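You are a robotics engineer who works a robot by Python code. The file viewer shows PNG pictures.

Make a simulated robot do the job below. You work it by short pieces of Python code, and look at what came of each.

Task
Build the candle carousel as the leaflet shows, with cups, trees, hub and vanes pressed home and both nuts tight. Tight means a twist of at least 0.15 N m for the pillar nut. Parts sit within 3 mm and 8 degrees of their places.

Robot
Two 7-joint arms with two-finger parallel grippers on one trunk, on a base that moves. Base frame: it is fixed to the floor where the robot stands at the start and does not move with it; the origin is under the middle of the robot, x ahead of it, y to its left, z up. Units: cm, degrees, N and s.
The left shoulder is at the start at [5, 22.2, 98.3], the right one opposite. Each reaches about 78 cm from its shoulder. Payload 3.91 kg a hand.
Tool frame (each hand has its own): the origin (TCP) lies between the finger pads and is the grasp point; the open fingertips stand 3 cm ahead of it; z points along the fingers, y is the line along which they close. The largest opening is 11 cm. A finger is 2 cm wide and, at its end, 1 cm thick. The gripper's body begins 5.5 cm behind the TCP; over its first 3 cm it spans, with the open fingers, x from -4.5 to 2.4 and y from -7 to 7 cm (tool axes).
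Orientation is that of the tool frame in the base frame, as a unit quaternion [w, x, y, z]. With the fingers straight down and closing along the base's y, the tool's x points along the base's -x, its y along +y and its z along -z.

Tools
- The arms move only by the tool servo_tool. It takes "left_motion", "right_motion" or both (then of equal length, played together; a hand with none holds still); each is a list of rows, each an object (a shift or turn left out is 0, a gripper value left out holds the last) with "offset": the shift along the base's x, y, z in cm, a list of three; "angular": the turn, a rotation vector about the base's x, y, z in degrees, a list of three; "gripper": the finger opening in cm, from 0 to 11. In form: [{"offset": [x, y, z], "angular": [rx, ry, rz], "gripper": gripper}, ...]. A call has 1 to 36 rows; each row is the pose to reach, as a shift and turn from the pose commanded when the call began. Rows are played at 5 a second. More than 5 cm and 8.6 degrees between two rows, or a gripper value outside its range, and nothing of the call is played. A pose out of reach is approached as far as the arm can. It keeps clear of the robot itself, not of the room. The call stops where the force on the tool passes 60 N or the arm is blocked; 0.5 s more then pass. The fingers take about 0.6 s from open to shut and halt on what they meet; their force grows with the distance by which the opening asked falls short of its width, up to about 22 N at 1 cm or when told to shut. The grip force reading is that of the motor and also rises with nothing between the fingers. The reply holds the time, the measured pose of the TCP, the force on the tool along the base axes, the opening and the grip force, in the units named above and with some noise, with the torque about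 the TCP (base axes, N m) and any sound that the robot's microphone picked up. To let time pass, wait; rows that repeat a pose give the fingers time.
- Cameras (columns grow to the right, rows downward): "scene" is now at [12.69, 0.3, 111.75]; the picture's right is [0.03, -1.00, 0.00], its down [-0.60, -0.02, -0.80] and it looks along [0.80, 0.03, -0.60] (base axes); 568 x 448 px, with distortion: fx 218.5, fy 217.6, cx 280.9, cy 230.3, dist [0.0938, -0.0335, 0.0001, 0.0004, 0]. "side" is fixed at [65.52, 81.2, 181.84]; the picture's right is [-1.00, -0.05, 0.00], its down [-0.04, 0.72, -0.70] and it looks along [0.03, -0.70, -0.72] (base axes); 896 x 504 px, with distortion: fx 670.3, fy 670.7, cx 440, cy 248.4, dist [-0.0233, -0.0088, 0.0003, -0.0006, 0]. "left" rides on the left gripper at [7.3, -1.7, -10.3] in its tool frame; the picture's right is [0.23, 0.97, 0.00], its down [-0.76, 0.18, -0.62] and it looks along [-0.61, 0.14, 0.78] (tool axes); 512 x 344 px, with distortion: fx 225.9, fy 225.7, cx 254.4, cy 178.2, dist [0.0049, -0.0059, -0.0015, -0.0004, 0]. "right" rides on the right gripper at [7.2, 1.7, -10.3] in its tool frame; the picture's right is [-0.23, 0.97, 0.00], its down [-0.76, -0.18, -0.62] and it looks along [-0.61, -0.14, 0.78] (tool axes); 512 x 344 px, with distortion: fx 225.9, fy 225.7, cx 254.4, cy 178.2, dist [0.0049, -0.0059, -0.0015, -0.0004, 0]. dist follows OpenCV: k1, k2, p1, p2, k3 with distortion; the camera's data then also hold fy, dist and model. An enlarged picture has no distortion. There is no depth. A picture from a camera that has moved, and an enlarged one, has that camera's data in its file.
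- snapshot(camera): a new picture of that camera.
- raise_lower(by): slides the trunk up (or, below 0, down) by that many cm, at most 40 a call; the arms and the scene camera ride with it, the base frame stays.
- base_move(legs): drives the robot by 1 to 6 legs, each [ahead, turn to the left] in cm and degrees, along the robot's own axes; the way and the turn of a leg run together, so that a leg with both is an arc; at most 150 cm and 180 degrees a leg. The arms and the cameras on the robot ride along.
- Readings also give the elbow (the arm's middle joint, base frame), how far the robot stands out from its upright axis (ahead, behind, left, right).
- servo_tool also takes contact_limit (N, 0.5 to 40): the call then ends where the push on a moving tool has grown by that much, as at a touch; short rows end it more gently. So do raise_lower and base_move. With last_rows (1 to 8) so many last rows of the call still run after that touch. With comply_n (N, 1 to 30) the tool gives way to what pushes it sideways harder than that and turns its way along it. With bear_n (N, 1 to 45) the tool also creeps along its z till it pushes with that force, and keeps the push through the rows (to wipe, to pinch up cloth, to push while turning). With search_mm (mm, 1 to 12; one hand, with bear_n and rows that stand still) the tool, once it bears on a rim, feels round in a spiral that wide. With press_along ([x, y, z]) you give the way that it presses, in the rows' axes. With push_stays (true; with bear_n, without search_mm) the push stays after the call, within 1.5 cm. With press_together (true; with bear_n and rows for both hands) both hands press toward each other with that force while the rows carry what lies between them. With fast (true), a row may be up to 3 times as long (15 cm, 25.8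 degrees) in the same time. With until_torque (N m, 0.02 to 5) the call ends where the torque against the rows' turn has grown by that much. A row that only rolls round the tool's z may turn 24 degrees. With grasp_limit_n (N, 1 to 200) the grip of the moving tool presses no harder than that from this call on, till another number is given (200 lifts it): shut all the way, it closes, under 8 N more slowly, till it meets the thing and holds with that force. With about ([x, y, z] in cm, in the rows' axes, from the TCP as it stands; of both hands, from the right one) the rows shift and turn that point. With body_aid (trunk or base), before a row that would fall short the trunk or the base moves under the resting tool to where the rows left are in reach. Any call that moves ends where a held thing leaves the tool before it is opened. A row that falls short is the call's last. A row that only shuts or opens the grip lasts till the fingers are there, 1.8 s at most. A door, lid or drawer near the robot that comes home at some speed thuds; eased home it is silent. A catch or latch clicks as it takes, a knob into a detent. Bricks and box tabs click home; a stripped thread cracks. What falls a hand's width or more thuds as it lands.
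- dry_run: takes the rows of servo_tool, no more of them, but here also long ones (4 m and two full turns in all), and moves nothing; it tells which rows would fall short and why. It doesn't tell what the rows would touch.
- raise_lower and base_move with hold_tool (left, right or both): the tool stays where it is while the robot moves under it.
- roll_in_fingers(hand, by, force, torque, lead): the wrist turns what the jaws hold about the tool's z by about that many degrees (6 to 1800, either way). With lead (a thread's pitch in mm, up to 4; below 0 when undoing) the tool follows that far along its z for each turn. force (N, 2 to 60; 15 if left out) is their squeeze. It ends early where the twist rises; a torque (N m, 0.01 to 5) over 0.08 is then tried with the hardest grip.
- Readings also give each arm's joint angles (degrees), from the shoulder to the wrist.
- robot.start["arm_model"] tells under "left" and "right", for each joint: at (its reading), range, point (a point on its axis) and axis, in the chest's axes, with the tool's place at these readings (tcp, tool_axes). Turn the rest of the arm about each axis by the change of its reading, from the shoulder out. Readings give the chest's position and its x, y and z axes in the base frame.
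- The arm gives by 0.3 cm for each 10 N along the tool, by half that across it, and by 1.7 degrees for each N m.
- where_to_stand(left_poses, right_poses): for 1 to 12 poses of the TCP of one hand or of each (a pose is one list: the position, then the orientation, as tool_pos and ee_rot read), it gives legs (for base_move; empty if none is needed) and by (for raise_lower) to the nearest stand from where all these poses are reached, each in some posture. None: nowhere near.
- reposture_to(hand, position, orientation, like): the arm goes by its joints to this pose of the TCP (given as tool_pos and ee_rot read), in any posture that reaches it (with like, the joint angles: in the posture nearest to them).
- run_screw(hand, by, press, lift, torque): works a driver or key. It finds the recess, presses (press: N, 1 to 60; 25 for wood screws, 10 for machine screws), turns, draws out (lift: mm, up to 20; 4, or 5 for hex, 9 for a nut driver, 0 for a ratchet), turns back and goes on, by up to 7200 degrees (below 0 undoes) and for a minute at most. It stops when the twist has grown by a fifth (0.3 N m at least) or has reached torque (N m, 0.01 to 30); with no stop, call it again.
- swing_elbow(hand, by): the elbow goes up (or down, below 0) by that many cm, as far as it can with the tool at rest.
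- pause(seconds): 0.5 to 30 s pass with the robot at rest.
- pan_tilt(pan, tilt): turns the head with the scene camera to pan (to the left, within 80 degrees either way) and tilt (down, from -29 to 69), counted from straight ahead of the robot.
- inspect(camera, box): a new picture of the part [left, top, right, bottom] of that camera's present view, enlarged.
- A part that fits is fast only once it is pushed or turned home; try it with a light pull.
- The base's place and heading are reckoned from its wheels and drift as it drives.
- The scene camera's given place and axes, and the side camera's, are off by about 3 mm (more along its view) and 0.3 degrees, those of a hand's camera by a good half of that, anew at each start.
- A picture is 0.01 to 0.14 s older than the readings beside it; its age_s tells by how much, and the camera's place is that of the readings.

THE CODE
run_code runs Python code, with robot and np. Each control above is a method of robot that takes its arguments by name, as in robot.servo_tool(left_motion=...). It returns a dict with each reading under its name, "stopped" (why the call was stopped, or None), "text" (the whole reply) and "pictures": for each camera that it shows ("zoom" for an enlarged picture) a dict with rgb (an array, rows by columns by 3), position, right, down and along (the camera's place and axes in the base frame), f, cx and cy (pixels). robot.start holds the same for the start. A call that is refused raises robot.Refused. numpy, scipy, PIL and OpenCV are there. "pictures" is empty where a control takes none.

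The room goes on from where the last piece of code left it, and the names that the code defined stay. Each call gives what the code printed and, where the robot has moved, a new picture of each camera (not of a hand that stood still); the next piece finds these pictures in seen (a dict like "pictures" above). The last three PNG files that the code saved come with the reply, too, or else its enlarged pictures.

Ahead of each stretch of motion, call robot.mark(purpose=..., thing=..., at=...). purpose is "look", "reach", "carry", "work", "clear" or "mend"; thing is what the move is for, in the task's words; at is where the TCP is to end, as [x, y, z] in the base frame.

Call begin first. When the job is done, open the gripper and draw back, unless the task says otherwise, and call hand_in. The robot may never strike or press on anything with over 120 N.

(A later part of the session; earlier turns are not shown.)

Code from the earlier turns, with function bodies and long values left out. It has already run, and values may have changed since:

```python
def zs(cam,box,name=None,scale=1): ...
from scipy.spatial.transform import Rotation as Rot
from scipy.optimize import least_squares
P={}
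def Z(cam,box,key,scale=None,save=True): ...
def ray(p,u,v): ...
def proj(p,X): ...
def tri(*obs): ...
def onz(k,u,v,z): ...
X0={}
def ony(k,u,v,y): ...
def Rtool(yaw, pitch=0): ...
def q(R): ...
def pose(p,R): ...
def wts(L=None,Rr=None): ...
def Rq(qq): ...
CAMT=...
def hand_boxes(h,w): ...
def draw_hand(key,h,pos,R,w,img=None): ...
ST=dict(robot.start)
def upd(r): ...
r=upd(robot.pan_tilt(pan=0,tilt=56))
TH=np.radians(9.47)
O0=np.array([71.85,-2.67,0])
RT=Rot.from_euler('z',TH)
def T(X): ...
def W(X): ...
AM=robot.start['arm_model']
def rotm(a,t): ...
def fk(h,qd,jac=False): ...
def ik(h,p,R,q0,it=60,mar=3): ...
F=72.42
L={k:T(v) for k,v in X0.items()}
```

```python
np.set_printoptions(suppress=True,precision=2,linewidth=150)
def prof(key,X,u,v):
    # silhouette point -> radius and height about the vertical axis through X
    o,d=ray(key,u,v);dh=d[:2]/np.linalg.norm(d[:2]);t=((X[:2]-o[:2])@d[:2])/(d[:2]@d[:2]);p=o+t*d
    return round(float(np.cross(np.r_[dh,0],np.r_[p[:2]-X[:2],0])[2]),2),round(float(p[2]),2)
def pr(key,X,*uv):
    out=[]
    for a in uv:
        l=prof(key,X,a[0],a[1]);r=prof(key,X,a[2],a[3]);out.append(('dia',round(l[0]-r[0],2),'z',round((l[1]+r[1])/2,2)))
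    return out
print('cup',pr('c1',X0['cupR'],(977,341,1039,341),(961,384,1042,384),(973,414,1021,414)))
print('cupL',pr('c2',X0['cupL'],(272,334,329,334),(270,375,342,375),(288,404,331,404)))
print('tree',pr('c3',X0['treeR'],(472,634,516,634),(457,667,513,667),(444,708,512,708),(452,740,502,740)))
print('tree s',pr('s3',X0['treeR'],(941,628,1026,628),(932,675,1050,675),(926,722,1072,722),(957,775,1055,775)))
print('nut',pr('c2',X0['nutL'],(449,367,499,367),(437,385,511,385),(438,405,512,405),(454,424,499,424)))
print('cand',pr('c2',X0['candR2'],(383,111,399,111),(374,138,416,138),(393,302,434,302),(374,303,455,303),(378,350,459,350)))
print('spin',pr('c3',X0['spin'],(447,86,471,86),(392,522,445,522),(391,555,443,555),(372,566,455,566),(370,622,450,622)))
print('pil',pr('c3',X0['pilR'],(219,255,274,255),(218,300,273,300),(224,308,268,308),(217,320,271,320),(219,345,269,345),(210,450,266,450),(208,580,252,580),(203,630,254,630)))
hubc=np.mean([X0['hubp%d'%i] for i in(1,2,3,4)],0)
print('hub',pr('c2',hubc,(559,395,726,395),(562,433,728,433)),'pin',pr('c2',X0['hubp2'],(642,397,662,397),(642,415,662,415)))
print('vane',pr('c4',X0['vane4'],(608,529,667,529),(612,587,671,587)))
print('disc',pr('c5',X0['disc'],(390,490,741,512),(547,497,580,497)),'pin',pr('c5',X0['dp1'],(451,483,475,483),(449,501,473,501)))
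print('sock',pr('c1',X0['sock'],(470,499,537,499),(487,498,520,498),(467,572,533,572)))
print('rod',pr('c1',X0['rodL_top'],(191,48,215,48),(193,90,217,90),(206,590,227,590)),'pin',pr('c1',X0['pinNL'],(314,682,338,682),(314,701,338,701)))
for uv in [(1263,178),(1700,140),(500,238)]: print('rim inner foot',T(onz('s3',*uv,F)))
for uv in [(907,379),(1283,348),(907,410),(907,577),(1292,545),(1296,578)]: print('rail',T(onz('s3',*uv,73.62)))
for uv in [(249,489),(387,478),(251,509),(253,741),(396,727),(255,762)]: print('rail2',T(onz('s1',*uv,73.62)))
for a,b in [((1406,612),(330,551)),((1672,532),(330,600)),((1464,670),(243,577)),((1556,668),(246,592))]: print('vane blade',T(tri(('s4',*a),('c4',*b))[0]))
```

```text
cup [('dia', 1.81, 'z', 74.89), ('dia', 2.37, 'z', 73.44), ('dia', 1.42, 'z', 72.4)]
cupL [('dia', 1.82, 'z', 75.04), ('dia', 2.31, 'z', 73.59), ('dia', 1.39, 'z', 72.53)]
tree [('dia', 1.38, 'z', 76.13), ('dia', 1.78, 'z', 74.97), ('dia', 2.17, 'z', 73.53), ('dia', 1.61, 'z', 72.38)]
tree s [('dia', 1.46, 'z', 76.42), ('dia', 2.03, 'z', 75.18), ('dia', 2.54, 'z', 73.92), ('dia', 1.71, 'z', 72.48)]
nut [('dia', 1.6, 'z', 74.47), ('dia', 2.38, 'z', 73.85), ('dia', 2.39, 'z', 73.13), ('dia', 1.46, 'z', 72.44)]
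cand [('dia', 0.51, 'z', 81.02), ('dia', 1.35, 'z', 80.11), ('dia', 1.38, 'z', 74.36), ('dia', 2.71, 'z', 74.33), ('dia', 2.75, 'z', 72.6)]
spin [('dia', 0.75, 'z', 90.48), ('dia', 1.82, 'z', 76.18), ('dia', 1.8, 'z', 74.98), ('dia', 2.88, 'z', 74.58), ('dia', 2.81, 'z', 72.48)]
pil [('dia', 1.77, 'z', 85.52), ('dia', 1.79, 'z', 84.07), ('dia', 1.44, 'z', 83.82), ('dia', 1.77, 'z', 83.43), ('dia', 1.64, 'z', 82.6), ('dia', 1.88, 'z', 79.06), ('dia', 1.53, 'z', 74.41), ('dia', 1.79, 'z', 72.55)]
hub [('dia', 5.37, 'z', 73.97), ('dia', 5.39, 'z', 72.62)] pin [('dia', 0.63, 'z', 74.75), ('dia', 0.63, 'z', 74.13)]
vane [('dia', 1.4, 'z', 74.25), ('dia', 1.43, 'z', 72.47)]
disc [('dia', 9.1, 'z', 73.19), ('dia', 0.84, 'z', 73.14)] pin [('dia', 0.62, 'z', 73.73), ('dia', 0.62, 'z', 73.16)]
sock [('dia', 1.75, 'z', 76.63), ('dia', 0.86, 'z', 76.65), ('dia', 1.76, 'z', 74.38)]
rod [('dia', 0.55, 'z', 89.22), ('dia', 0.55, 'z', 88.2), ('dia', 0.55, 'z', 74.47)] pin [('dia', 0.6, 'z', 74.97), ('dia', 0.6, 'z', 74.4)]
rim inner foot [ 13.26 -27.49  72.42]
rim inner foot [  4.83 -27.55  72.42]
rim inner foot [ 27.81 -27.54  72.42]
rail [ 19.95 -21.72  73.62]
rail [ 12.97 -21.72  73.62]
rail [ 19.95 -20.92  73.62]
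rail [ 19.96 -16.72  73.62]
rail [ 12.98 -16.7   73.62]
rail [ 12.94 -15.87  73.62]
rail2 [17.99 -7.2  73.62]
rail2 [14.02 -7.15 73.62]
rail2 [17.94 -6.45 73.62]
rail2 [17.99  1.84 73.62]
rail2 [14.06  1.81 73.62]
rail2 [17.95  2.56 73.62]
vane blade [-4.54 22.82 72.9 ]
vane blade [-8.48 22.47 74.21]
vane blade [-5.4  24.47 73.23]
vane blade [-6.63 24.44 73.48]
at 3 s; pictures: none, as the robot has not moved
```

```python
def revolve(prof,ds=0.35):
    pts=[]
    for (r0,z0),(r1,z1) in zip(prof[:-1],prof[1:]):
        n=max(1,int(np.ceil(np.hypot(r1-r0,z1-z0)/ds)))
        for t in np.linspace(0,1,n+1):
            r=r0+(r1-r0)*t;z=z0+(z1-z0)*t;m=max(6,int(2*np.pi*r/ds)) if r>0.05 else 1
            a=np.arange(m)*2*np.pi/m;pts.append(np.c_[r*np.cos(a),r*np.sin(a),np.full(m,z)])
    return np.vstack(pts)
def boxpts(lo,hi,ds=0.4):
    g=[np.linspace(a,b,max(2,int((b-a)/ds)+1)) for a,b in zip(lo,hi)]
    G=np.stack(np.meshgrid(*g,indexing='ij'),-1).reshape(-1,3)
    return G[((G==np.array(lo))|(G==np.array(hi))).any(1)]
PROF={'cup':[(0.7,0),(0.7,0.9),(1.2,0.95),(1.2,1.1),(0.9,1.12),(0.9,2.6)],
'tree':[(0.85,0),(0.85,1.3),(1.3,1.3),(0.7,2.6),(1.02,2.6),(0.45,3.8),(0.75,3.8),(0,5.3)],
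'nut':[(0.75,0),(0.75,0.35),(1.2,0.7),(1.2,1.45),(0.8,2.05),(0,2.2)],
'cand':[(0.68,0),(0.68,7.7),(0.25,8.6),(0,9.1)],
'spin':[(0.37,0),(0.37,2.5),(0.9,2.5),(0.9,3.75),(0.37,3.75),(0.37,18.1),(0,18.1)],
'pil':[(0.9,0),(0.9,13.2),(0.3,13.2)],'disc':[(0.4,0),(4.53,0),(4.53,0.8),(0.4,0.8)],
'hub':[(0,0),(2.7,0),(2.7,1.7),(2.2,1.7),(2.2,2.45),(1.6,2.45),(0,1.7)],'vane':[(0.7,0),(0.7,1.9),(0,1.9)]}
SH={k:revolve(v) for k,v in PROF.items()}
bl=np.array([[x,y,1.2-x*0.36] for y in np.arange(0.7,9.5,0.35) for x in np.linspace(-1,1,9)*min(0.45+(y-0.7)*0.23,2.05)])
SH['vane']=np.vstack([SH['vane'],bl]);SH['beam']=boxpts([-9,-1.3,0],[9,1.3,0.8])
def kind(n): return [k for k in SH if n.startswith(k)][0]
hubc=T(hubc)
OBJ={n:[np.r_[L[s][:2],F],0.] for n,s in dict(cupL='cupL',cupF='cupF',cupM='cupM',cupR='cupR',treeL='treeL',treeR='treeR',nutL='nutL',nutR='nutR',candR1='candR1',candR2='candR2',candW1='candW1',candW2='candW2',spin='spin',pilL='pilL',pilR='pilR',disc='disc',beam='beamC',vane1='vane1',vane2='vane2',vane3='vane3',vane4='vane4').items()}
OBJ['hub']=[np.r_[hubc[:2],F],0.]
FIX={}
for n in('candR1','candR2','candW1','candW2','spin'): FIX['hold'+n]=revolve([(1.42,0),(1.42,2.1),(0.7,2.1)])+OBJ[n][0]
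BT=74.47
FIX['rodL']=revolve([(0.28,0),(0.28,14.9),(0,14.9)])+[0,7.55,BT];FIX['rodR']=FIX['rodL']-[0,15.1,0]
FIX['sock']=revolve([(0.9,0),(0.9,2.3),(0.4,2.3)])+[0,0,BT]
FIX['base']=revolve([(10.2,-2),(10.2,0),(0,0)],0.6)+[0,0,BT]
FIX['rails']=np.vstack([boxpts([12.95,-21.72,F],[19.95,-20.92,F+1.2]),boxpts([12.95,-16.7,F],[19.95,-15.9,F+1.2]),boxpts([14,-7.2,F],[18,-6.4,F+1.2]),boxpts([14,1.8,F],[18,2.6,F+1.2])])
FIX['rim']=np.vstack([boxpts([-11.5,-28.4,F],[32.5,-27.52,F+1.2],0.5),boxpts([-11.5,27.5,F],[32.5,28.4,F+1.2],0.5),boxpts([-11.5,-28,F],[-10.6,28,F+1.2],0.5),boxpts([31.7,-28,F],[32.5,28,F+1.2],0.5)])
a,b,c=L['leafBL'],L['leafBR'],L['leafTL']
FIX['leaf']=np.array([a+(b-a)*s+(c-a)*t for s in np.linspace(0,1,30) for t in np.linspace(0,1,25)])
def objpts(n,O=None):
    p,yw=(O or OBJ)[n]; return Rot.from_euler('z',yw,degrees=True).apply(SH[kind(n)])+p
def cloud(skip=(),O=None):
    O=O or OBJ;C=[];N=[]
    for n in O:
        if n not in skip: C.append(objpts(n,O));N+=[n]*len(C[-1])
    for n in FIX:
        if n not in skip: C.append(FIX[n]);N+=[n]*len(C[-1])
    return np.vstack(C),np.array(N)
def hand_boxes(h,w):
    B=[]
    def add(lo,hi,R=np.eye(3),o=np.zeros(3),n=''):
        lo=np.array(lo,float);hi=np.array(hi,float);B.append((o+R@((lo+hi)/2),(hi-lo)/2,R,n))
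    for s in (1,-1):
        a,b=sorted([s*w/2,s*(w/2+1.0)]); add([-1,a,0.8],[1,b,3],n='tip')
        a,b=sorted([s*w/2,s*(w/2+1.5)]); add([-1.1,a,-5.5],[1.1,b,0.8],n='finger')
    add([-2.1,-5.6,-7.3],[2.1,5.6,-5.5],n='rail');add([-2.4,-5.6,-10.3],[2.4,5.6,-7.3],n='housing')
    add([-4.5,-2.2,-11],[-2.4,2.2,-6.3],n='box');add([-3.4,-3.4,-16],[3.4,3.4,-10.3],n='flange');add([-3.9,-3.9,-22.8],[3.9,3.9,-16],n='wrist')
    o,R=CAMT[h]; R=Rot.from_matrix(R).as_matrix()
    add([-1.4,-1.4,-2.5],[1.4,1.4,0],R,o,'cam');add([3,o[1]-1.0,-14.5],[8,o[1]+1.0,-11.5],n='stalk')
    return B
S8=np.array([[a,b,c] for a in(-1,1) for b in(-1,1) for c in(-1,1)])
def clear(h,p,R,w,CN,fingers=True):
    C,N=CN;Q=(C-p)@R.as_matrix();m=(np.abs(Q[:,0])<14)&(np.abs(Q[:,1])<11)&(Q[:,2]<7)&(Q[:,2]>-27);Q=Q[m];Nn=N[m]
    best={'f':(4,'',''),'b':(4,'','')}
    for c,e,Rb,n in hand_boxes(h,w):
        k='f' if n in('tip','finger') else 'b'
        if len(Q):
            d=np.abs((Q-c)@Rb)-e;s=np.linalg.norm(np.maximum(d,0),axis=1)+np.minimum(d.max(1),0);i=s.argmin()
            if s[i]<best[k][0]: best[k]=(round(float(s[i]),2),n,str(Nn[i]))
        if k=='b':
            zz=(R.apply(c+(S8*e)@Rb.T)+p)[:,2].min()-F
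            if zz<best[k][0]: best[k]=(round(float(zz),2),n,'floor')
    return best['f'],best['b']
STAND=np.array([-37.5,2,107.]);SHD=0.
def toch(p,R):
    Rz=Rot.from_euler('z',-SHD,degrees=True);return Rz.apply(p-STAND),Rz*R
SEED={'left':[[60,45,-60,60,-60,80,-130],[40,60,-90,90,-80,80,-100],[90,40,-70,100,-60,100,0],[60,45,-60,60,-60,80,120]]}
SEED['right']=SEED['left']
def reach(h,p,R):
    pc,Rc=toch(p,R);best=None
    for s in SEED[h]:
        qd,e,pts=ik(h,pc,Rc,s)
        if best is None or e<best[1]: best=(qd,e,pts)
        if e<0.05: break
    return best
def grasp_pose(base,he,xe,yaw,tilt):
    # axis leaves the pad's end edge at tool x=xe, at height he over the part's foot
    R=Rtool(yaw,tilt);return np.array(base)+[0,0,he]-R.apply([xe,0,3.]),R
PL={'FL':np.array([5.32,5.33,BT]),'FR':np.array([5.32,-5.33,BT]),'NL':np.array([-5.32,5.33,BT]),'NR':np.array([-5.32,-5.33,BT])}
def scan(h,name,base,he,xe,w,tilts,yaws,O=None,doik=True):
    CN=cloud(skip=(name,'hold'+name),O=O)
    for t in tilts:
        for y in yaws:
            p,R=grasp_pose(base,he,xe,y,t);f,b=clear(h,p,R,w,CN)
            if min(f[0],b[0])<0.1: continue
            qd,e,pts=reach(h,p,R) if doik else (np.zeros(7),0,None)
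            if e<0.3: print(' ',name,h,'tilt',t,'yaw',y,f,b,qd.round(0))
for n,h in (('cupL','left'),('cupF','left'),('cupM','left'),('cupF','right'),('cupM','right'),('cupR','right')):
    print('pick');scan(h,n,OBJ[n][0],1.35,0.2,3.4,(0,20),(-30,-15,0,15,30))
```

```text
pick
  cupL left tilt 0 yaw 0 (0.98, 'tip', 'holdcandR1') (1.49, 'rail', 'candR1') [  77.   11.  -84.   28.  -99.   81. -163.]
  cupL left tilt 0 yaw 15 (0.73, 'tip', 'holdcandR2') (0.79, 'rail', 'candR2') [  77.   12.  -84.   28.  -99.   81. -148.]
  cupL left tilt 0 yaw 30 (0.78, 'tip', 'holdcandR2') (0.75, 'rail', 'candR2') [  78.   12.  -85.   29.  -98.   81. -133.]
  cupL left tilt 20 yaw -15 (0.49, 'tip', 'holdcandR1') (3.18, 'box', 'candR1') [  72.   32.  -82.   68. -111.   63. -158.]
  cupL left tilt 20 yaw 0 (1.05, 'tip', 'holdcandR1') (3.5, 'box', 'candR1') [  73.   31.  -86.   68. -115.   65. -138.]
  cupL left tilt 20 yaw 15 (0.78, 'tip', 'holdcandR2') (3.42, 'rail', 'candR2') [  75.   28.  -88.   67. -118.   69. -121.]
  cupL left tilt 20 yaw 30 (0.78, 'tip', 'holdcandR2') (2.33, 'rail', 'candR2') [  76.   24.  -91.   63. -118.   73. -105.]
pick
  cupF left tilt 20 yaw -30 (2.28, 'tip', 'pilL') (2.1, 'box', 'pilL') [  74.    4.  -87.   51. -110.   63. -161.]
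  cupF left tilt 20 yaw -15 (2.68, 'tip', 'pilL') (2.21, 'box', 'pilL') [  76.    2.  -90.   51. -113.   65. -142.]
  cupF left tilt 20 yaw 0 (2.16, 'tip', 'pilL') (2.02, 'box', 'pilL') [  77.   -1.  -92.   48. -115.   67. -125.]
  cupF left tilt 20 yaw 15 (1.66, 'tip', 'pilL') (1.57, 'box', 'pilL') [  77.   -6.  -94.   41. -116.   71. -111.]
  cupF left tilt 20 yaw 30 (1.0, 'tip', 'pilL') (1.08, 'box', 'pilL') [  77.  -13.  -95.   30. -115.   73. -101.]
pick
  cupM left tilt 0 yaw -30 (0.15, 'tip', 'rails') (4, '', '') [  75.    8.  -88.   62. -103.   83. -155.]
  cupM left tilt 0 yaw -15 (0.15, 'tip', 'rails') (4, '', '') [  76.    8.  -88.   62. -103.   83. -140.]
  cupM left tilt 0 yaw 0 (0.15, 'tip', 'rails') (4, '', '') [  76.    8.  -89.   62. -102.   83. -125.]
  cupM left tilt 0 yaw 15 (0.15, 'tip', 'rails') (4, '', '') [  76.    8.  -89.   62. -102.   83. -110.]
  cupM left tilt 0 yaw 30 (0.15, 'tip', 'rails') (4, '', '') [  76.    8.  -89.   62. -101.   82.  -95.]
  cupM left tilt 20 yaw -30 (0.38, 'tip', 'rails') (0.42, 'cam', 'rodL') [  71.   21.  -88.   87. -120.   68. -141.]
  cupM left tilt 20 yaw -15 (0.21, 'tip', 'rails') (0.27, 'cam', 'rodL') [  73.   19.  -91.   87. -123.   72. -123.]
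pick
  cupF right tilt 20 yaw -30 (2.28, 'tip', 'pilL') (2.1, 'box', 'pilL') [  77.   -8.  -95.   36. -115.   74.  -99.]
  cupF right tilt 20 yaw -15 (2.68, 'tip', 'pilL') (2.21, 'box', 'pilL') [  77.   -2.  -94.   46. -116.   71. -111.]
  cupF right tilt 20 yaw 0 (2.16, 'tip', 'pilL') (2.02, 'box', 'pilL') [  76.    2.  -92.   51. -116.   68. -125.]
  cupF right tilt 20 yaw 15 (1.66, 'tip', 'pilL') (1.57, 'box', 'pilL') [  75.    5.  -89.   54. -114.   65. -142.]
  cupF right tilt 20 yaw 30 (1.0, 'tip', 'pilL') (1.08, 'box', 'pilL') [  74.    7.  -86.   54. -110.   63. -161.]
pick
  cupM right tilt 0 yaw -30 (0.15, 'tip', 'rails') (4, '', '') [  77.   -0.  -90.   54. -101.   82.  -95.]
  cupM right tilt 0 yaw -15 (0.15, 'tip', 'rails') (4, '', '') [  76.   -1.  -90.   54. -101.   82. -110.]
  cupM right tilt 0 yaw 0 (0.15, 'tip', 'rails') (4, '', '') [  76.   -1.  -90.   53. -101.   82. -125.]
  cupM right tilt 0 yaw 15 (0.15, 'tip', 'rails') (4, '', '') [  76.   -1.  -89.   53. -102.   83. -140.]
  cupM right tilt 0 yaw 30 (0.15, 'tip', 'rails') (4, '', '') [  76.   -1.  -89.   53. -102.   83. -155.]
  cupM right tilt 20 yaw -30 (0.38, 'tip', 'rails') (3.89, 'wrist', 'rodL') [  77.   -0.  -96.   68. -120.   84.  -77.]
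  cupM right tilt 20 yaw -15 (0.21, 'tip', 'rails') (1.21, 'cam', 'rodL') [  76.    4.  -95.   74. -122.   80.  -90.]
pick
  cupR right tilt 0 yaw -30 (0.55, 'tip', 'rails') (4, '', '') [  72.   41.  -85.   90. -104.   83. -100.]
  cupR right tilt 0 yaw -15 (1.2, 'tip', 'rails') (4, '', '') [  71.   40.  -84.   90. -104.   84. -115.]
  cupR right tilt 0 yaw 0 (1.71, 'tip', 'rails') (4, '', '') [  71.   40.  -83.   90. -105.   84. -131.]
  cupR right tilt 0 yaw 15 (1.55, 'tip', 'rails') (4, '', '') [  70.   40.  -83.   90. -105.   84. -146.]
  cupR right tilt 0 yaw 30 (1.73, 'tip', 'rails') (4, '', '') [  70.   40.  -82.   90. -105.   85. -161.]
  cupR right tilt 20 yaw -15 (1.38, 'tip', 'rails') (3.23, 'cam', 'rodR') [  69.   46.  -88.  107. -128.   79.  -99.]
  cupR right tilt 20 yaw 0 (1.86, 'tip', 'rails') (4, '', '') [  66.   49.  -85.  109. -127.   73. -116.]
  cupR right tilt 20 yaw 15 (1.67, 'tip', 'rails') (4, '', '') [  64.   51.  -82.  108. -123.   69. -135.]
  cupR right tilt 20 yaw 30 (1.77, 'tip', 'rails') (4, '', '') [  62.   53.  -78.  106. -118.   66. -155.]
at 3 s; pictures: none, as the robot has not moved
```

```python
for k,h in (('FL','left'),('NL','left'),('FR','right'),('NR','right')):
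    print('place',k);scan(h,'cupL',PL[k],1.35,0.2,3.0,(0,10,20,30),(-90,-60,-45,-30,-15,0,15,30,45,60,90))
```

```text
121. -120.   96.  -66.]
  cupL left tilt 10 yaw 30 (1.21, 'tip', 'base') (2.46, 'box', 'rodL') [  70.   19.  -91.  119. -118.   99.  -51.]
  cupL left tilt 10 yaw 45 (1.22, 'tip', 'base') (2.05, 'box', 'rodL') [  70.   18.  -91.  117. -116.  100.  -37.]
  cupL left tilt 10 yaw 60 (1.22, 'tip', 'base') (1.78, 'box', 'rodL') [  70.   17.  -90.  115. -114.  102.  -23.]
  cupL left tilt 10 yaw 90 (1.21, 'tip', 'base') (1.19, 'rail', 'rodL') [  69.   16.  -88.  111. -110.  103.    4.]
  cupL left tilt 20 yaw -60 (1.08, 'tip', 'base') (1.21, 'rail', 'rodL') [  60.   37.  -84.  129. -126.   78. -149.]
  cupL left tilt 20 yaw -45 (1.08, 'tip', 'base') (2.67, 'rail', 'rodL') [  62.   34.  -87.  131. -132.   82. -130.]
  cupL left tilt 20 yaw -30 (1.08, 'tip', 'base') (3.02, 'box', 'rodL') [  64.   31.  -90.  131. -135.   87. -111.]
  cupL left tilt 20 yaw -15 (1.09, 'tip', 'base') (3.3, 'box', 'rodL') [  65.   26.  -92.  130. -136.   93.  -93.]
  cupL left tilt 20 yaw 0 (1.08, 'tip', 'base') (3.81, 'box', 'rodL') [  67.   22.  -94.  128. -134.   99.  -76.]
  cupL left tilt 20 yaw 15 (1.08, 'tip', 'base') (4, '', '') [  67.   18.  -94.  125. -131.  103.  -61.]
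  cupL left tilt 20 yaw 30 (1.08, 'tip', 'base') (4, '', '') [  68.   15.  -94.  121. -127.  107.  -46.]
  cupL left tilt 20 yaw 45 (1.09, 'tip', 'base') (3.83, 'box', 'rodL') [  68.   12.  -93.  116. -123.  110.  -33.]
  cupL left tilt 20 yaw 60 (1.08, 'tip', 'base') (3.33, 'box', 'rodL') [  69.   10.  -92.  112. -118.  111.  -20.]
  cupL left tilt 20 yaw 90 (1.08, 'tip', 'base') (1.5, 'cam', 'rodR') [  69.    9.  -90.  104. -109.  112.    5.]
  cupL left tilt 30 yaw -60 (0.96, 'tip', 'base') (2.72, 'rail', 'rodL') [  53.   44.  -82.  134. -135.   68. -151.]
  cupL left tilt 30 yaw -45 (0.95, 'tip', 'base') (3.9, 'box', 'rodL') [  55.   40.  -87.  136. -145.   76. -129.]
  cupL left tilt 30 yaw -30 (0.95, 'tip', 'base') (4, '', '') [  57.   34.  -91.  137. -151.   86. -110.]
  cupL left tilt 30 yaw -15 (0.96, 'tip', 'base') (4, '', '') [  60.   27.  -95.  135. -152.   96.  -91.]
  cupL left tilt 30 yaw 0 (0.96, 'tip', 'base') (4, '', '') [  62.   21.  -97.  131. -149.  105.  -74.]
  cupL left tilt 30 yaw 15 (0.95, 'tip', 'base') (4, '', '') [  64.   15.  -98.  127. -144.  111.  -58.]
  cupL left tilt 30 yaw 30 (0.95, 'tip', 'base') (4, '', '') [  71.    9. -102.  121. -132.  112.  -39.]
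  cupL left tilt 30 yaw 45 (0.95, 'tip', 'base') (4, '', '') [  75.    5. -103.  114. -122.  111.  -24.]
  cupL left tilt 30 yaw 60 (0.95, 'tip', 'base') (4, '', '') [  79.    2. -105.  108. -111.  109.  -11.]
  cupL left tilt 30 yaw 90 (0.95, 'tip', 'base') (1.56, 'wrist', 'rodR') [  76.    1. -100.   96. -101.  112.    8.]
place FR
  cupL right tilt 0 yaw -30 (1.35, 'tip', 'base') (0.95, 'flange', 'rodR') [  74.   27.  -88.   97. -104.   87.  -80.]
  cupL right tilt 0 yaw -15 (1.35, 'tip', 'base') (1.09, 'flange', 'rodR') [  74.   27.  -87.   97. -105.   87.  -95.]
  cupL right tilt 0 yaw 0 (1.35, 'tip', 'base') (1.84, 'flange', 'rodR') [  74.   27.  -87.   97. -105.   88. -110.]
  cupL right tilt 0 yaw 15 (1.35, 'tip', 'base') (0.97, 'cam', 'rodR') [  73.   26.  -86.   97. -105.   88. -125.]
  cupL right tilt 0 yaw 30 (1.35, 'tip', 'base') (0.55, 'cam', 'rodR') [  73.   26.  -86.   97. -105.   89. -140.]
  cupL right tilt 0 yaw 45 (1.35, 'tip', 'base') (0.59, 'cam', 'rodR') [  73.   26.  -85.   97. -106.   89. -155.]
  cupL right tilt 0 yaw 60 (1.35, 'tip', 'base') (1.1, 'stalk', 'rodR') [  76.   26.  -89.   97. -103.   86. -169.]
  cupL right tilt 10 yaw -90 (1.21, 'tip', 'base') (1.19, 'rail', 'rodR') [  75.   20.  -89.   93. -107.   96.  -17.]
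  cupL right tilt 20 yaw -90 (1.08, 'tip', 'base') (2.72, 'rail', 'rodR') [  76.   13.  -91.   87. -109.  104.  -16.]
  cupL right tilt 30 yaw -90 (0.95, 'tip', 'base') (1.56, 'wrist', 'rodL') [  75.    6.  -93.   80. -112.  112.  -16.]
place NR
  cupL right tilt 0 yaw -60 (1.35, 'tip', 'base') (0.71, 'flange', 'rodR') [  69.   32.  -87.  121. -110.   92.  -32.]
  cupL right tilt 0 yaw -45 (1.35, 'tip', 'base') (0.37, 'box', 'rodR') [  69.   32.  -87.  121. -110.   92.  -47.]
  cupL right tilt 0 yaw -30 (1.35, 'tip', 'base') (0.77, 'box', 'rodR') [  69.   32.  -88.  121. -110.   92.  -62.]
  cupL right tilt 0 yaw -15 (1.35, 'tip', 'base') (0.74, 'box', 'rodR') [  69.   32.  -87.  121. -110.   92.  -77.]
  cupL right tilt 0 yaw 0 (1.35, 'tip', 'base') (0.34, 'box', 'rodR') [  69.   31.  -87.  121. -110.   92.  -92.]
  cupL right tilt 0 yaw 15 (1.35, 'tip', 'base') (0.7, 'flange', 'rodR') [  69.   31.  -87.  121. -110.   92. -107.]
  cupL right tilt 0 yaw 30 (1.35, 'tip', 'base') (0.65, 'housing', 'rodR') [  68.   31.  -87.  121. -110.   92. -122.]
  cupL right tilt 10 yaw -90 (1.21, 'tip', 'base') (1.19, 'rail', 'rodR') [  68.   24.  -87.  116. -110.  103.    1.]
  cupL right tilt 10 yaw -60 (1.22, 'tip', 'base') (1.78, 'box', 'rodR') [  69.   25.  -89.  121. -115.  102.  -26.]
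  cupL right tilt 10 yaw -45 (1.22, 'tip', 'base') (2.05, 'box', 'rodR') [  69.   26.  -90.  123. -117.  100.  -40.]
  cupL right tilt 10 yaw -30 (1.21, 'tip', 'base') (2.46, 'box', 'rodR') [  69.   28.  -90.  125. -119.   98.  -54.]
  cupL right tilt 10 yaw -15 (1.21, 'tip', 'base') (2.43, 'box', 'rodR') [  68.   30.  -90.  126. -121.   96.  -70.]
  cupL right tilt 10 yaw 0 (1.21, 'tip', 'base') (2.03, 'box', 'rodR') [  67.   32.  -89.  128. -122.   94.  -85.]
  cupL right tilt 10 yaw 15 (1.22, 'tip', 'base') (1.79, 'box', 'rodR') [  67.   34.  -88.  128. -122.   91. -102.]
  cupL right tilt 10 yaw 30 (1.21, 'tip', 'base') (2.16, 'box', 'rodR') [  66.   36.  -87.  129. -121.   89. -118.]
  cupL right tilt 10 yaw 45 (1.21, 'tip', 'base') (1.13, 'rail', 'rodR') [  64.   37.  -85.  128. -120.   87. -136.]
  cupL right tilt 20 yaw -90 (1.08, 'tip', 'base') (1.48, 'cam', 'rodL') [  68.   17.  -89.  111. -110.  112.    4.]
  cupL right tilt 20 yaw -60 (1.08, 'tip', 'base') (3.33, 'box', 'rodR') [  68.   18.  -92.  119. -120.  111.  -21.]
  cupL right tilt 20 yaw -45 (1.09, 'tip', 'base') (3.83, 'box', 'rodR') [  67.   20.  -92.  123. -125.  110.  -35.]
  cupL right tilt 20 yaw -30 (1.08, 'tip', 'base') (4, '', '') [  67.   23.  -93.  127. -129.  107.  -49.]
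  cupL right tilt 20 yaw -15 (1.08, 'tip', 'base') (4, '', '') [  66.   27.  -93.  130. -133.  103.  -64.]
  cupL right tilt 20 yaw 0 (1.08, 'tip', 'base') (3.81, 'box', 'rodR') [  64.   31.  -92.  133. -136.   98.  -80.]
  cupL right tilt 20 yaw 15 (1.09, 'tip', 'base') (3.3, 'box', 'rodR') [  63.   36.  -90.  135. -137.   92.  -98.]
  cupL right tilt 20 yaw 30 (1.08, 'tip', 'base') (3.02, 'box', 'rodR') [  61.   40.  -88.  136. -135.   85. -116.]
  cupL right tilt 20 yaw 45 (1.08, 'tip', 'base') (2.67, 'rail', 'rodR') [  59.   44.  -84.  135. -131.   80. -135.]
  cupL right tilt 20 yaw 60 (1.08, 'tip', 'base') (1.21, 'rail', 'rodR') [  57.   46.  -81.  133. -125.   76. -155.]
  cupL right tilt 30 yaw -90 (0.95, 'tip', 'base') (1.56, 'wrist', 'rodL') [  78.    9. -101.  104. -101.  110.    8.]
  cupL right tilt 30 yaw -60 (0.95, 'tip', 'base') (4, '', '') [  80.    9. -106.  115. -113.  108.  -11.]
  cupL right tilt 30 yaw -45 (0.95, 'tip', 'base') (4, '', '') [  78.   12. -106.  121. -122.  109.  -23.]
  cupL right tilt 30 yaw -30 (0.95, 'tip', 'base') (4, '', '') [  70.   17. -102.  127. -135.  112.  -41.]
  cupL right tilt 30 yaw -15 (0.95, 'tip', 'base') (4, '', '') [  62.   23.  -96.  133. -147.  111.  -62.]
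  cupL right tilt 30 yaw 0 (0.96, 'tip', 'base') (4, '', '') [  59.   30.  -95.  137. -152.  103.  -78.]
  cupL right tilt 30 yaw 15 (0.96, 'tip', 'base') (4, '', '') [  57.   37.  -92.  140. -154.   93.  -96.]
  cupL right tilt 30 yaw 30 (0.95, 'tip', 'base') (4, '', '') [  54.   44.  -88.  141. -152.   82. -115.]
  cupL right tilt 30 yaw 45 (0.95, 'tip', 'base') (3.9, 'box', 'rodR') [  51.   50.  -83.  139. -144.   72. -135.]
  cupL right tilt 30 yaw 60 (0.96, 'tip', 'base') (2.72, 'rail', 'rodR') [  50.   53.  -78.  136. -132.   65. -158.]
at 3 s; pictures: none, as the robot has not moved
```

```python
import copy
def scan(h,name,base,he,xe,w,tilts,yaws,O=None,top=3,show=None):
    CN=cloud(skip=(name,'hold'+name),O=O)
    for t in tilts:
        out=[]
        for y in yaws:
            p,R=grasp_pose(base,he,xe,y,t);f,b=clear(h,p,R,w,CN)
            if min(f[0],b[0])<0.05: continue
            qd,e,pts=reach(h,p,R)
            if e<0.3: out.append((min(b[0],2*f[0],3)+0.001*qd[3],y,f,b,qd))
        out.sort(key=lambda a:-a[0])
        print(name,h[0],'t',t,'|',' | '.join('y%d f%.1f b%.1f(%s,%s) e%d j6 %d j7 %d'%(y,f[0],b[0],b[1],b[2],qd[3],qd[5],qd[6]) for s,y,f,b,qd in out[:top]))
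O=copy.deepcopy(OBJ)
for n,k in (('cupM','FL'),('cupL','NL'),('cupR','FR'),('cupF','NR')): O[n][0]=PL[k]
Y=(-30,-15,0,15,30)
print('spindle');scan('right','spin',O['spin'][0],15.3,0,3,(10,15,20),Y,O);O['spin'][0]=np.array([0,0,BT]);scan('right','spin',O['spin'][0],15.3,0,3,(15,20),(-15,0,15,30,45),O)
print('disc');scan('right','disc',O['disc'][0],0.25,0.8,10,(40,),Y,O);O['disc'][0]=np.array([0,0,BT+3.75]);scan('right','disc',O['disc'][0],0.25,0.8,9.8,(35,40),(-10,0,10,15),O)
DT=BT+4.55
print('trees');
for n,h,s in (('treeR','right',-1),('treeL','left',1)):
    scan(h,n,O[n][0],0.7,0.3,4,(30,35,40),Y,O);O[n][0]=np.array([0,2.95*s,DT]);scan(h,n,O[n][0],0.7,0.3,3.2,(30,35,40),[-s*a for a in(0,15,25,35,45)],O)
print('pillars')
for n,h,s in (('pilR','right',-1),('pilL','left',1)):
    scan(h,n,O[n][0],10,0,3.4,(20,25,30),Y,O);O[n][0]=np.array([0,7.55*s,BT]);scan(h,n,O[n][0],10,0,3.2,(20,25),[-s*a for a in(0,15,30,45)],O)
    print(reach(h,*grasp_pose(O[n][0]+[0,0,16.5],10,0,-s*20,25))[:2])
```

```text
spindle
spin r t 10 | y15 f3.8 b4.0(,) e37 j6 82 j7 -169 | y0 f3.8 b4.0(,) e37 j6 85 j7 -153 | y-15 f3.6 b4.0(,) e35 j6 86 j7 -138
spin r t 15 | y0 f3.8 b4.0(,) e49 j6 82 j7 -146 | y15 f3.8 b4.0(,) e49 j6 81 j7 -163 | y-15 f3.5 b4.0(,) e47 j6 83 j7 -131
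spin r t 20 | y0 f3.7 b4.0(,) e58 j6 78 j7 -141 | y15 f3.9 b4.0(,) e58 j6 77 j7 -158 | y-15 f3.5 b4.0(,) e55 j6 81 j7 -125
spin r t 15 | y30 f4.0 b4.0(,) e119 j6 94 j7 -117 | y45 f4.0 b4.0(,) e119 j6 92 j7 -134 | y15 f4.0 b4.0(,) e119 j6 97 j7 -100
spin r t 20 | y30 f4.0 b4.0(,) e124 j6 92 j7 -115 | y45 f4.0 b4.0(,) e123 j6 89 j7 -133 | y15 f4.0 b4.0(,) e123 j6 96 j7 -98
disc
disc r t 40 | y30 f0.3 b3.7(cam,rim) e130 j6 35 j7 -135 | y-30 f0.2 b3.6(cam,rim) e132 j6 95 j7 -58
disc r t 35 | y15 f0.6 b0.6(box,spin) e128 j6 91 j7 -93 | y10 f0.8 b0.6(box,spin) e127 j6 94 j7 -88 | y-10 f0.8 b0.6(box,spin) e121 j6 105 j7 -67
disc r t 40 | y0 f0.9 b1.6(box,spin) e126 j6 103 j7 -76 | y10 f0.8 b1.6(box,spin) e129 j6 96 j7 -87 | y-10 f0.8 b1.6(box,spin) e122 j6 109 j7 -66
trees
treeR r t 30 | y0 f0.1 b3.3(cam,rodR) e92 j6 65 j7 -112 | y-30 f0.1 b2.7(cam,disc) e85 j6 79 j7 -81 | y30 f0.1 b4.0(,) e90 j6 54 j7 -156
treeR r t 35 | y-30 f0.2 b1.5(cam,cupR) e87 j6 81 j7 -78 | y0 f0.1 b2.2(wrist,rodR) e95 j6 64 j7 -108 | y-15 f0.1 b1.9(cam,cupR) e92 j6 73 j7 -91
treeR r t 40 | y0 f0.1 b1.1(wrist,rodR) e98 j6 64 j7 -104 | y-15 f0.1 b0.3(wrist,rodR) e95 j6 74 j7 -88 | y-30 f0.2 b0.3(cam,cupR) e88 j6 83 j7 -75
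treeR r t 30 | 
treeR r t 35 | y35 f0.3 b0.1(rail,rodR) e134 j6 75 j7 -122
treeR r t 40 | y35 f0.3 b0.8(rail,rodR) e136 j6 72 j7 -121
treeL l t 30 | y30 f0.4 b2.4(wrist,spin) e68 j6 81 j7 -77
treeL l t 35 | y30 f0.3 b0.9(wrist,spin) e70 j6 83 j7 -73
treeL l t 40 | y30 f0.2 b0.6(cam,cupR) e71 j6 86 j7 -71
treeL l t 30 | 
treeL l t 35 | y-35 f0.3 b0.1(rail,rodL) e130 j6 78 j7 -117
treeL l t 40 | y-35 f0.3 b0.8(rail,rodL) e133 j6 76 j7 -116
pillars
pilR r t 20 | y15 f2.0 b4.0(,) e52 j6 71 j7 -154 | y0 f1.9 b4.0(,) e51 j6 73 j7 -136 | y30 f2.4 b4.0(,) e50 j6 91 j7 168
pilR r t 25 | y15 f2.1 b4.0(,) e60 j6 67 j7 -148 | y0 f1.9 b4.0(,) e59 j6 70 j7 -130 | y30 f2.4 b4.0(,) e58 j6 64 j7 -169
pilR r t 30 | y15 f2.2 b4.0(,) e67 j6 63 j7 -143 | y0 f1.9 b4.0(,) e65 j6 68 j7 -124 | y30 f2.4 b4.0(,) e65 j6 61 j7 -166
pilR r t 20 | y15 f1.3 b3.0(rail,spin) e132 j6 91 j7 -106 | y45 f1.3 b3.8(rail,rodR) e130 j6 83 j7 -144 | y30 f1.3 b3.8(rail,rodR) e131 j6 87 j7 -125
pilR r t 25 | y15 f1.3 b3.7(rail,spin) e135 j6 91 j7 -104 | y45 f1.3 b3.9(rail,rodR) e133 j6 78 j7 -144 | y30 f1.3 b4.0(rail,rodR) e135 j6 84 j7 -123
(array([  96.42,   39.3 ,  -64.4 ,  128.35,  -91.13,  101.18, -112.33]), 0.0010922291322814828)
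pilL l t 20 | y-15 f4.0 b4.0(,) e31 j6 69 j7 -154 | y0 f4.0 b4.0(,) e25 j6 71 j7 -139
pilL l t 25 | y-15 f4.0 b4.0(,) e44 j6 66 j7 -146 | y-30 f4.0 b4.0(,) e44 j6 64 j7 -165 | y0 f4.0 b4.0(,) e39 j6 69 j7 -130
pilL l t 30 | y-15 f4.0 b4.0(,) e53 j6 63 j7 -139 | y-30 f4.0 b4.0(,) e53 j6 60 j7 -160 | y0 f4.0 b4.0(,) e48 j6 67 j7 -122
pilL l t 20 | y-15 f1.3 b3.0(rail,spin) e128 j6 93 j7 -101 | y-45 f1.3 b3.8(rail,rodL) e127 j6 84 j7 -138 | y-30 f1.3 b3.8(rail,rodL) e128 j6 88 j7 -119
pilL l t 25 | y-15 f1.3 b3.7(rail,spin) e131 j6 93 j7 -99 | y-45 f1.3 b3.9(rail,rodL) e130 j6 80 j7 -137 | y-30 f1.3 b4.0(rail,rodL) e132 j6 86 j7 -117
(array([  98.38,   31.  ,  -67.37,  124.86,  -92.85,  101.  , -107.48]), 0.0041162034061130465)
at 3 s; pictures: none, as the robot has not moved
```

```python
print('beam');scan('right','beam',O['beam'][0],0.15,0,3.2,(0,5),(0,),O);O['beam']=[np.array([0,0,BT+13.2]),90];scan('right','beam',O['beam'][0],0.15,0,3.4,(0,5),(-90,90),O)
for n,h,s in (('nutR','right',-1),('nutL','left',1)):
    scan(h,n,O[n][0],0.5,0,4,(0,),(-90,-60,-30,0,30,60,90),O);O[n][0]=np.array([0,7.55*s,BT+14]);scan(h,n,O[n][0],0.5,0,3.4,(0,),(-60,0,60),O)
YY=range(-180,180,15)
for n,k,h in (('candW2','FL','left'),('candR2','FR','left'),('candW1','NR','left'),('candR1','NL','left')):
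    scan(h,n,O[n][0],6.3,0,3,(15,20),Y,O);O[n][0]=PL[k]+[0,0,1.1];scan(h,n,O[n][0],6.3,0,2.8,(15,20),YY,O,top=4)
print('hub');scan('left','hub',O['hub'][0],0.4,0,7,(0,),(-15,0,15,30),O);O['hub'][0]=np.array([0,0,BT+17]);scan('left','hub',O['hub'][0],0.4,0,7,(0,),(-15,0,15,30),O)
for n in ('vane1','vane2','vane3','vane4'): scan('left',n,O[n][0],0.5,0,3,(0,),(-90,90),O)
```

```text
beam
beam r t 0 | y0 f0.1 b4.0(,) e40 j6 79 j7 -164
beam r t 5 | y0 f0.1 b4.0(,) e51 j6 75 j7 -158
beam r t 0 | y90 f1.3 b3.8(rail,spin) e106 j6 56 j7 163 | y-90 f1.3 b3.8(rail,spin) e106 j6 98 j7 -3
beam r t 5 | y90 f1.3 b3.7(rail,spin) e108 j6 57 j7 165 | y-90 f1.3 b3.7(rail,spin) e103 j6 102 j7 -2
nutR r t 0 | y-90 f0.9 b4.0(,) e62 j6 80 j7 -56 | y90 f0.9 b4.0(,) e62 j6 76 j7 124
nutR r t 0 | y60 f0.5 b4.0(,) e114 j6 104 j7 -159 | y0 f0.5 b4.0(,) e114 j6 101 j7 -99 | y-60 f0.5 b4.0(,) e114 j6 100 j7 -39
nutL l t 0 | y30 f0.6 b1.0(rail,candW1) e40 j6 80 j7 -120 | y60 f1.7 b0.8(rail,candW1) e41 j6 79 j7 -90 | y-60 f0.4 b0.2(rail,candR2) e40 j6 80 j7 149
nutL l t 0 | y-60 f0.5 b4.0(,) e110 j6 103 j7 -155 | y0 f0.5 b4.0(,) e110 j6 100 j7 -95 | y60 f0.5 b4.0(,) e110 j6 99 j7 -35
candW2 l t 15 | y0 f1.8 b4.0(,) e33 j6 72 j7 -144 | y15 f1.9 b4.0(,) e27 j6 74 j7 -130 | y30 f2.0 b4.0(,) e7 j6 -71 j7 55
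candW2 l t 20 | y0 f1.8 b4.0(,) e45 j6 69 j7 -136 | y15 f1.9 b4.0(,) e40 j6 72 j7 -121 | y30 f2.0 b4.0(,) e29 j6 75 j7 -110
candW2 l t 15 | y165 f2.8 b3.3(box,nutL) e78 j6 102 j7 50 | y-180 f3.2 b3.0(box,nutL) e79 j6 100 j7 64 | y-165 f2.9 b2.6(box,nutL) e81 j6 98 j7 79 | y-150 f2.5 b2.5(box,nutL) e85 j6 95 j7 94
candW2 l t 20 | y-150 f2.5 b3.1(box,nutL) e81 j6 93 j7 90 | y-165 f2.9 b3.4(box,nutL) e76 j6 98 j7 75 | y-180 f3.2 b3.8(box,nutL) e73 j6 102 j7 61 | y165 f2.9 b4.0(,) e71 j6 105 j7 47
candR2 l t 15 | y0 f1.7 b4.0(,) e48 j6 72 j7 -147 | y-15 f1.5 b4.0(,) e47 j6 72 j7 -165 | y15 f1.4 b4.0(,) e45 j6 74 j7 -131
candR2 l t 20 | y0 f1.8 b4.0(,) e56 j6 69 j7 -141 | y-15 f1.4 b4.0(,) e56 j6 67 j7 -160 | y15 f1.4 b4.0(,) e54 j6 72 j7 -125
candR2 l t 15 | y-165 f2.8 b3.3(box,nutR) e64 j6 98 j7 80 | y-180 f3.2 b3.0(box,nutR) e59 j6 100 j7 65 | y165 f2.9 b2.6(box,nutR) e56 j6 102 j7 50 | y150 f2.5 b2.5(box,nutR) e55 j6 103 j7 35
candR2 l t 20 | y-165 f2.9 b4.0(,) e58 j6 98 j7 77 | y-180 f3.2 b3.8(box,nutR) e52 j6 101 j7 61 | y165 f2.9 b3.4(box,nutR) e47 j6 104 j7 45 | y150 f2.5 b3.1(box,nutR) e45 j6 106 j7 30
candW1 l t 15 | y-15 f4.0 b4.0(,) e43 j6 71 j7 -161 | y0 f4.0 b4.0(,) e43 j6 72 j7 -144 | y-30 f4.0 b4.0(,) e41 j6 88 j7 164
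candW1 l t 20 | y-15 f4.0 b4.0(,) e53 j6 67 j7 -156 | y0 f4.0 b4.0(,) e53 j6 69 j7 -138 | y-30 f4.0 b4.0(,) e51 j6 88 j7 164
candW1 l t 15 | y-15 f2.8 b3.3(box,nutR) e112 j6 94 j7 -86 | y0 f3.2 b3.0(box,nutR) e110 j6 97 j7 -71 | y15 f2.9 b2.6(box,nutR) e107 j6 100 j7 -57 | y30 f2.5 b2.5(box,nutR) e103 j6 103 j7 -43
candW1 l t 20 | y-15 f2.9 b4.0(,) e116 j6 95 j7 -83 | y0 f3.2 b3.8(box,nutR) e112 j6 100 j7 -68 | y15 f2.9 b3.4(box,nutR) e108 j6 104 j7 -54 | y30 f2.5 b3.1(box,nutR) e103 j6 107 j7 -41
candR1 l t 15 | y0 f4.0 b4.0(,) e49 j6 72 j7 -152 | y-15 f4.0 b4.0(,) e49 j6 65 j7 -169 | y15 f4.0 b4.0(,) e48 j6 74 j7 -136
candR1 l t 20 | y0 f4.0 b4.0(,) e58 j6 68 j7 -147 | y-15 f4.0 b4.0(,) e57 j6 67 j7 -166 | y15 f4.0 b4.0(,) e57 j6 71 j7 -129
candR1 l t 15 | y15 f2.8 b3.3(box,nutL) e126 j6 103 j7 -60 | y0 f3.2 b3.0(box,nutL) e128 j6 100 j7 -75 | y-15 f2.9 b2.6(box,nutL) e130 j6 96 j7 -92 | y-30 f2.5 b2.5(box,nutL) e131 j6 92 j7 -109
candR1 l t 20 | y-30 f2.5 b3.1(box,nutL) e135 j6 92 j7 -107 | y-15 f2.9 b3.4(box,nutL) e134 j6 97 j7 -90 | y0 f3.2 b3.8(box,nutL) e131 j6 102 j7 -73 | y15 f2.9 b4.0(,) e128 j6 106 j7 -57
hub
hub l t 0 | y0 f3.7 b4.0(,) e44 j6 80 j7 -143 | y15 f3.4 b4.0(,) e44 j6 80 j7 -128 | y30 f2.4 b4.0(,) e44 j6 80 j7 -112
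hub l t 0 | y-15 f2.5 b4.0(,) e98 j6 101 j7 -106 | y0 f2.6 b4.0(,) e98 j6 101 j7 -91 | y15 f2.5 b4.0(,) e98 j6 100 j7 -76
vane1 l t 0 | y-90 f3.2 b4.0(,) e75 j6 77 j7 140 | y90 f3.2 b4.0(,) e75 j6 81 j7 -39
vane2 l t 0 | y-90 f3.2 b3.5(flange,beam) e95 j6 77 j7 153 | y90 f3.2 b2.6(cam,candW2) e95 j6 83 j7 -28
vane3 l t 0 | y-90 f3.2 b1.8(box,beam) e112 j6 79 j7 164
vane4 l t 0 | y-90 f1.5 b3.3(flange,beam) e126 j6 95 j7 168 | y90 f1.5 b1.4(cam,candR1) e126 j6 89 j7 -8
at 3 s; pictures: none, as the robot has not moved
```

```python
def roll(legs,x=-0.19,y=0.13,h=0.1,n=40):
    out=[]
    for d,a in legs:
        for i in range(n):
            hm=np.radians(h+a/n/2);x+=d/n*np.cos(hm);y+=d/n*np.sin(hm);h+=a/n;out.append((x,y,h))
    return np.array(out)
goal=W([-38,1,0])[:2]
def mk(z): return [[z[0],-z[1]],[z[2],z[1]+9.37],[2,0]]
sol=least_squares(lambda z:np.r_[roll(mk(z))[-1,:2]-goal,0.01*(z[2]-2*z[0])],[12,30,24]).x
legs=[[round(float(a),2),round(float(b),2)] for a,b in mk(sol)];print(legs)
path=roll(legs);ext=[]
for x,y,h in path:
    c=Rot.from_euler('z',h,degrees=True).apply([[20.5,17,0],[20.5,-17,0],[2,-26,0],[-29,-22,0],[-29,22,0],[12,0,0]])+[x,y,0]
    t=T(c);ext.append([t[:,0].max(),t[:,1].min(),t[:,1].max()])
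ext=np.array(ext);print(ext[:,0].max(),ext[:,1].min(),ext[:,2].max(),path[-1])
STAND=np.array([-38,1,107.])
O2=copy.deepcopy(OBJ)
for n,k in (('cupM','FL'),('cupL','NL'),('cupR','FR'),('cupF','NR')): O2[n][0]=PL[k]
O2['spin'][0]=np.array([0,0,BT]);O2['disc'][0]=np.array([0,0,BT+3.75])
CN=cloud(skip=('treeR','disc'),O=O2)
for he,xe,w in((0.7,0,3.1),(0.7,-0.2,3.1),(2.0,-0.1,2.6)):
    res=[]
    for t in (25,30,35,40):
        for y in range(-10,50,5):
            f,b=clear('right',*grasp_pose([0,-2.95,DT],he,xe,y,t),w,CN);res.append((round(min(f[0],b[0]*0.6),2),t,y,f,b))
    for t in (25,30,35,40): print(he,xe,max([a for a in res if a[1]==t]))
```

```text
[[11.42, -35.46], [22.85, 44.83], [2.0, 0.0]]
-17.503480048688242 -25.03362614574584 46.181090671191406 [34.2  -7.93  9.47]
0.7 0 (0.01, 25, 15, (0.01, 'tip', 'spin'), (0.23, 'rail', 'rodR'))
0.7 0 (0.09, 30, 25, (0.09, 'tip', 'spin'), (0.28, 'rail', 'rodR'))
0.7 0 (0.34, 35, 30, (0.34, 'tip', 'spin'), (0.62, 'rail', 'rodR'))
0.7 0 (0.44, 40, 35, (0.44, 'finger', 'rodR'), (0.96, 'rail', 'rodR'))
0.7 -0.2 (0.05, 25, 5, (0.05, 'tip', 'spin'), (0.46, 'box', 'spin'))
0.7 -0.2 (0.25, 30, 25, (0.29, 'tip', 'spin'), (0.41, 'rail', 'rodR'))
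0.7 -0.2 (0.47, 35, 30, (0.51, 'tip', 'spin'), (0.79, 'rail', 'rodR'))
0.7 -0.2 (0.54, 40, 30, (0.54, 'tip', 'spin'), (1.47, 'rail', 'rodR'))
2.0 -0.1 (0.26, 25, 10, (0.26, 'finger', 'spin'), (0.49, 'box', 'spin'))
2.0 -0.1 (0.26, 30, 10, (0.26, 'tip', 'spin'), (1.19, 'box', 'spin'))
2.0 -0.1 (0.42, 35, 30, (0.43, 'tip', 'spin'), (0.7, 'rail', 'rodR'))
2.0 -0.1 (0.63, 40, 35, (0.67, 'tip', 'spin'), (1.05, 'rail', 'rodR'))
at 3 s; pictures: none, as the robot has not moved
```

```python
robot.mark(purpose='reach',thing='candle cups on the tray',at=[67.5,15,111])
r=upd(robot.base_move(legs=legs));print(r['text'])
```

```text
t: 11.0
left_tool_pos: [65.11, 8.59, 111.12]
left_ee_rot: [0.0, -0.01, 1.0, 0.0]
left_wrist_force: [0.5, -0.5, -1.0]
left_torque: [0.01, 0.03, 0.02]
left_opening: 11.0
left_grasp_force: 0.1
left_joint angles: [113.7, 42.2, -73.7, 103.6, -62.9, 115.5, -109.6]
left_elbow: [54.29, 32.09, 116.74]
right_tool_pos: [64.93, -27.42, 111.69]
right_ee_rot: [0.0, -0.009, 1.0, 0.0]
right_wrist_force: [0.6, -0.4, 1.1]
right_torque: [0.0, -0.06, 0.0]
right_opening: 11.01
right_grasp_force: 0.1
right_joint angles: [116.5, 45.3, -75.7, 104.8, -60.9, 115.5, -111.3]
right_elbow: [54.78, -51.02, 117.33]
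trunk travel left (down, up): [-31.2, 17.0]
robot x, y, heading: [28.71, -9.55, 1.1]
stands out: [40.9, 29.3, 47.5, 48.7]
chest position: [29.01, -9.36, 107.09]
chest axes: [[0.9998, 0.0197, 0.0], [-0.0197, 0.9998, 0.0], [0.0, 0.0, 1.0]]
head pan, tilt: [0.1, 56.0]
stops so far: 1
stopped in leg 2: the robot was blocked (the scanner: something stands in the base's way); the commanded pose is now the measured one
at 11 s; pictures: scene, right, left, side
```

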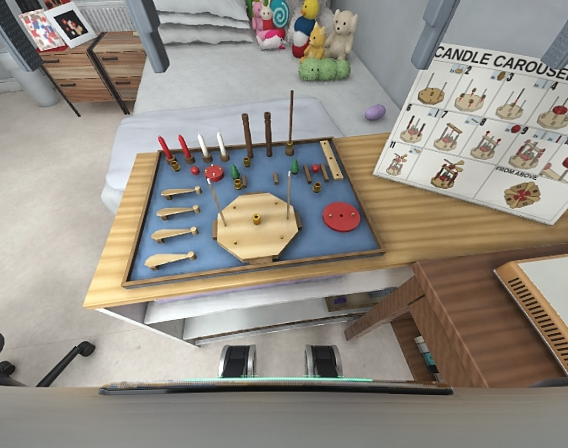

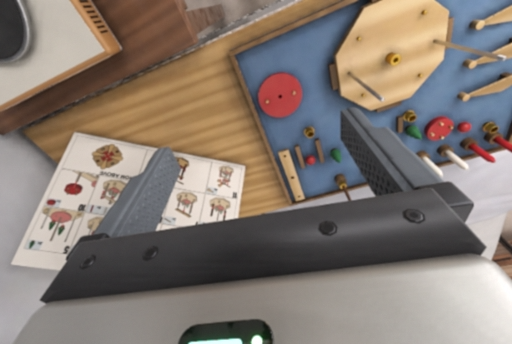

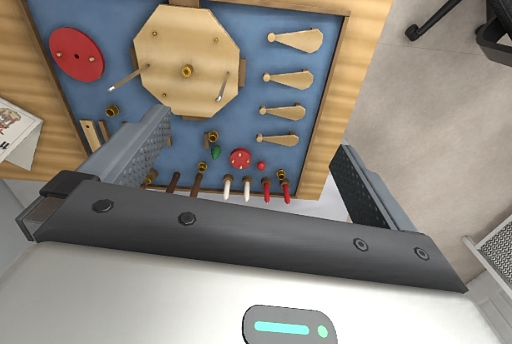

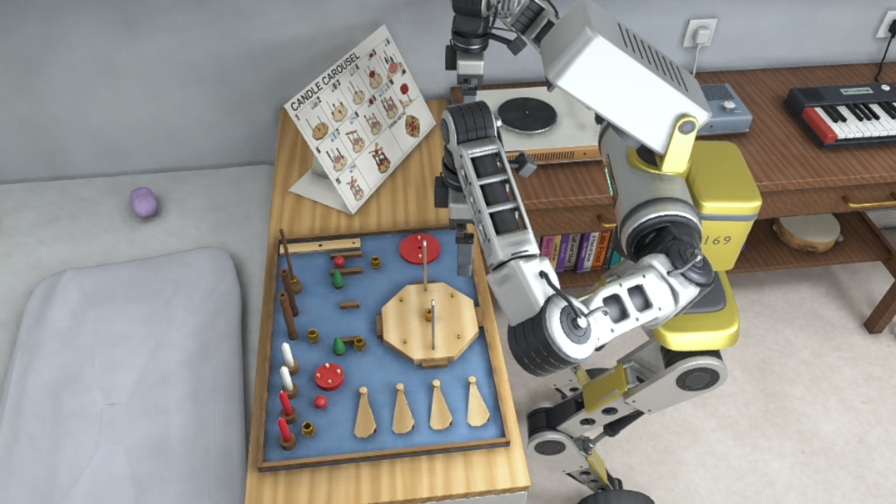

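```python
Z('scene',[130,250,440,400],'k2',2)
Z('side',[480,300,760,504],'k1',1.5)
print(T([28.71,-9.55,0]))
print(wts(Rr=[pose(W([0,0,85]),Rtool(9))]))
print(wts(Rr=[pose(W([18.1,-19,75.9]),Rtool(9))]))
print(wts(L=[pose(W([21.9,16.3,75.9]),Rtool(60))]))
```

```text
[-43.68   0.31   0.  ]
legs: [] by: 0.0
legs: [[0.0, -90.0], [15.0, 0.0], [0.0, 180.0]] by: 0.0
legs: [[0.0, -63.4], [-16.77, 0.0], [0.0, 3.4]] by: -10.0
at 11 s; pictures: scene, side, k2.png, k1.png
```

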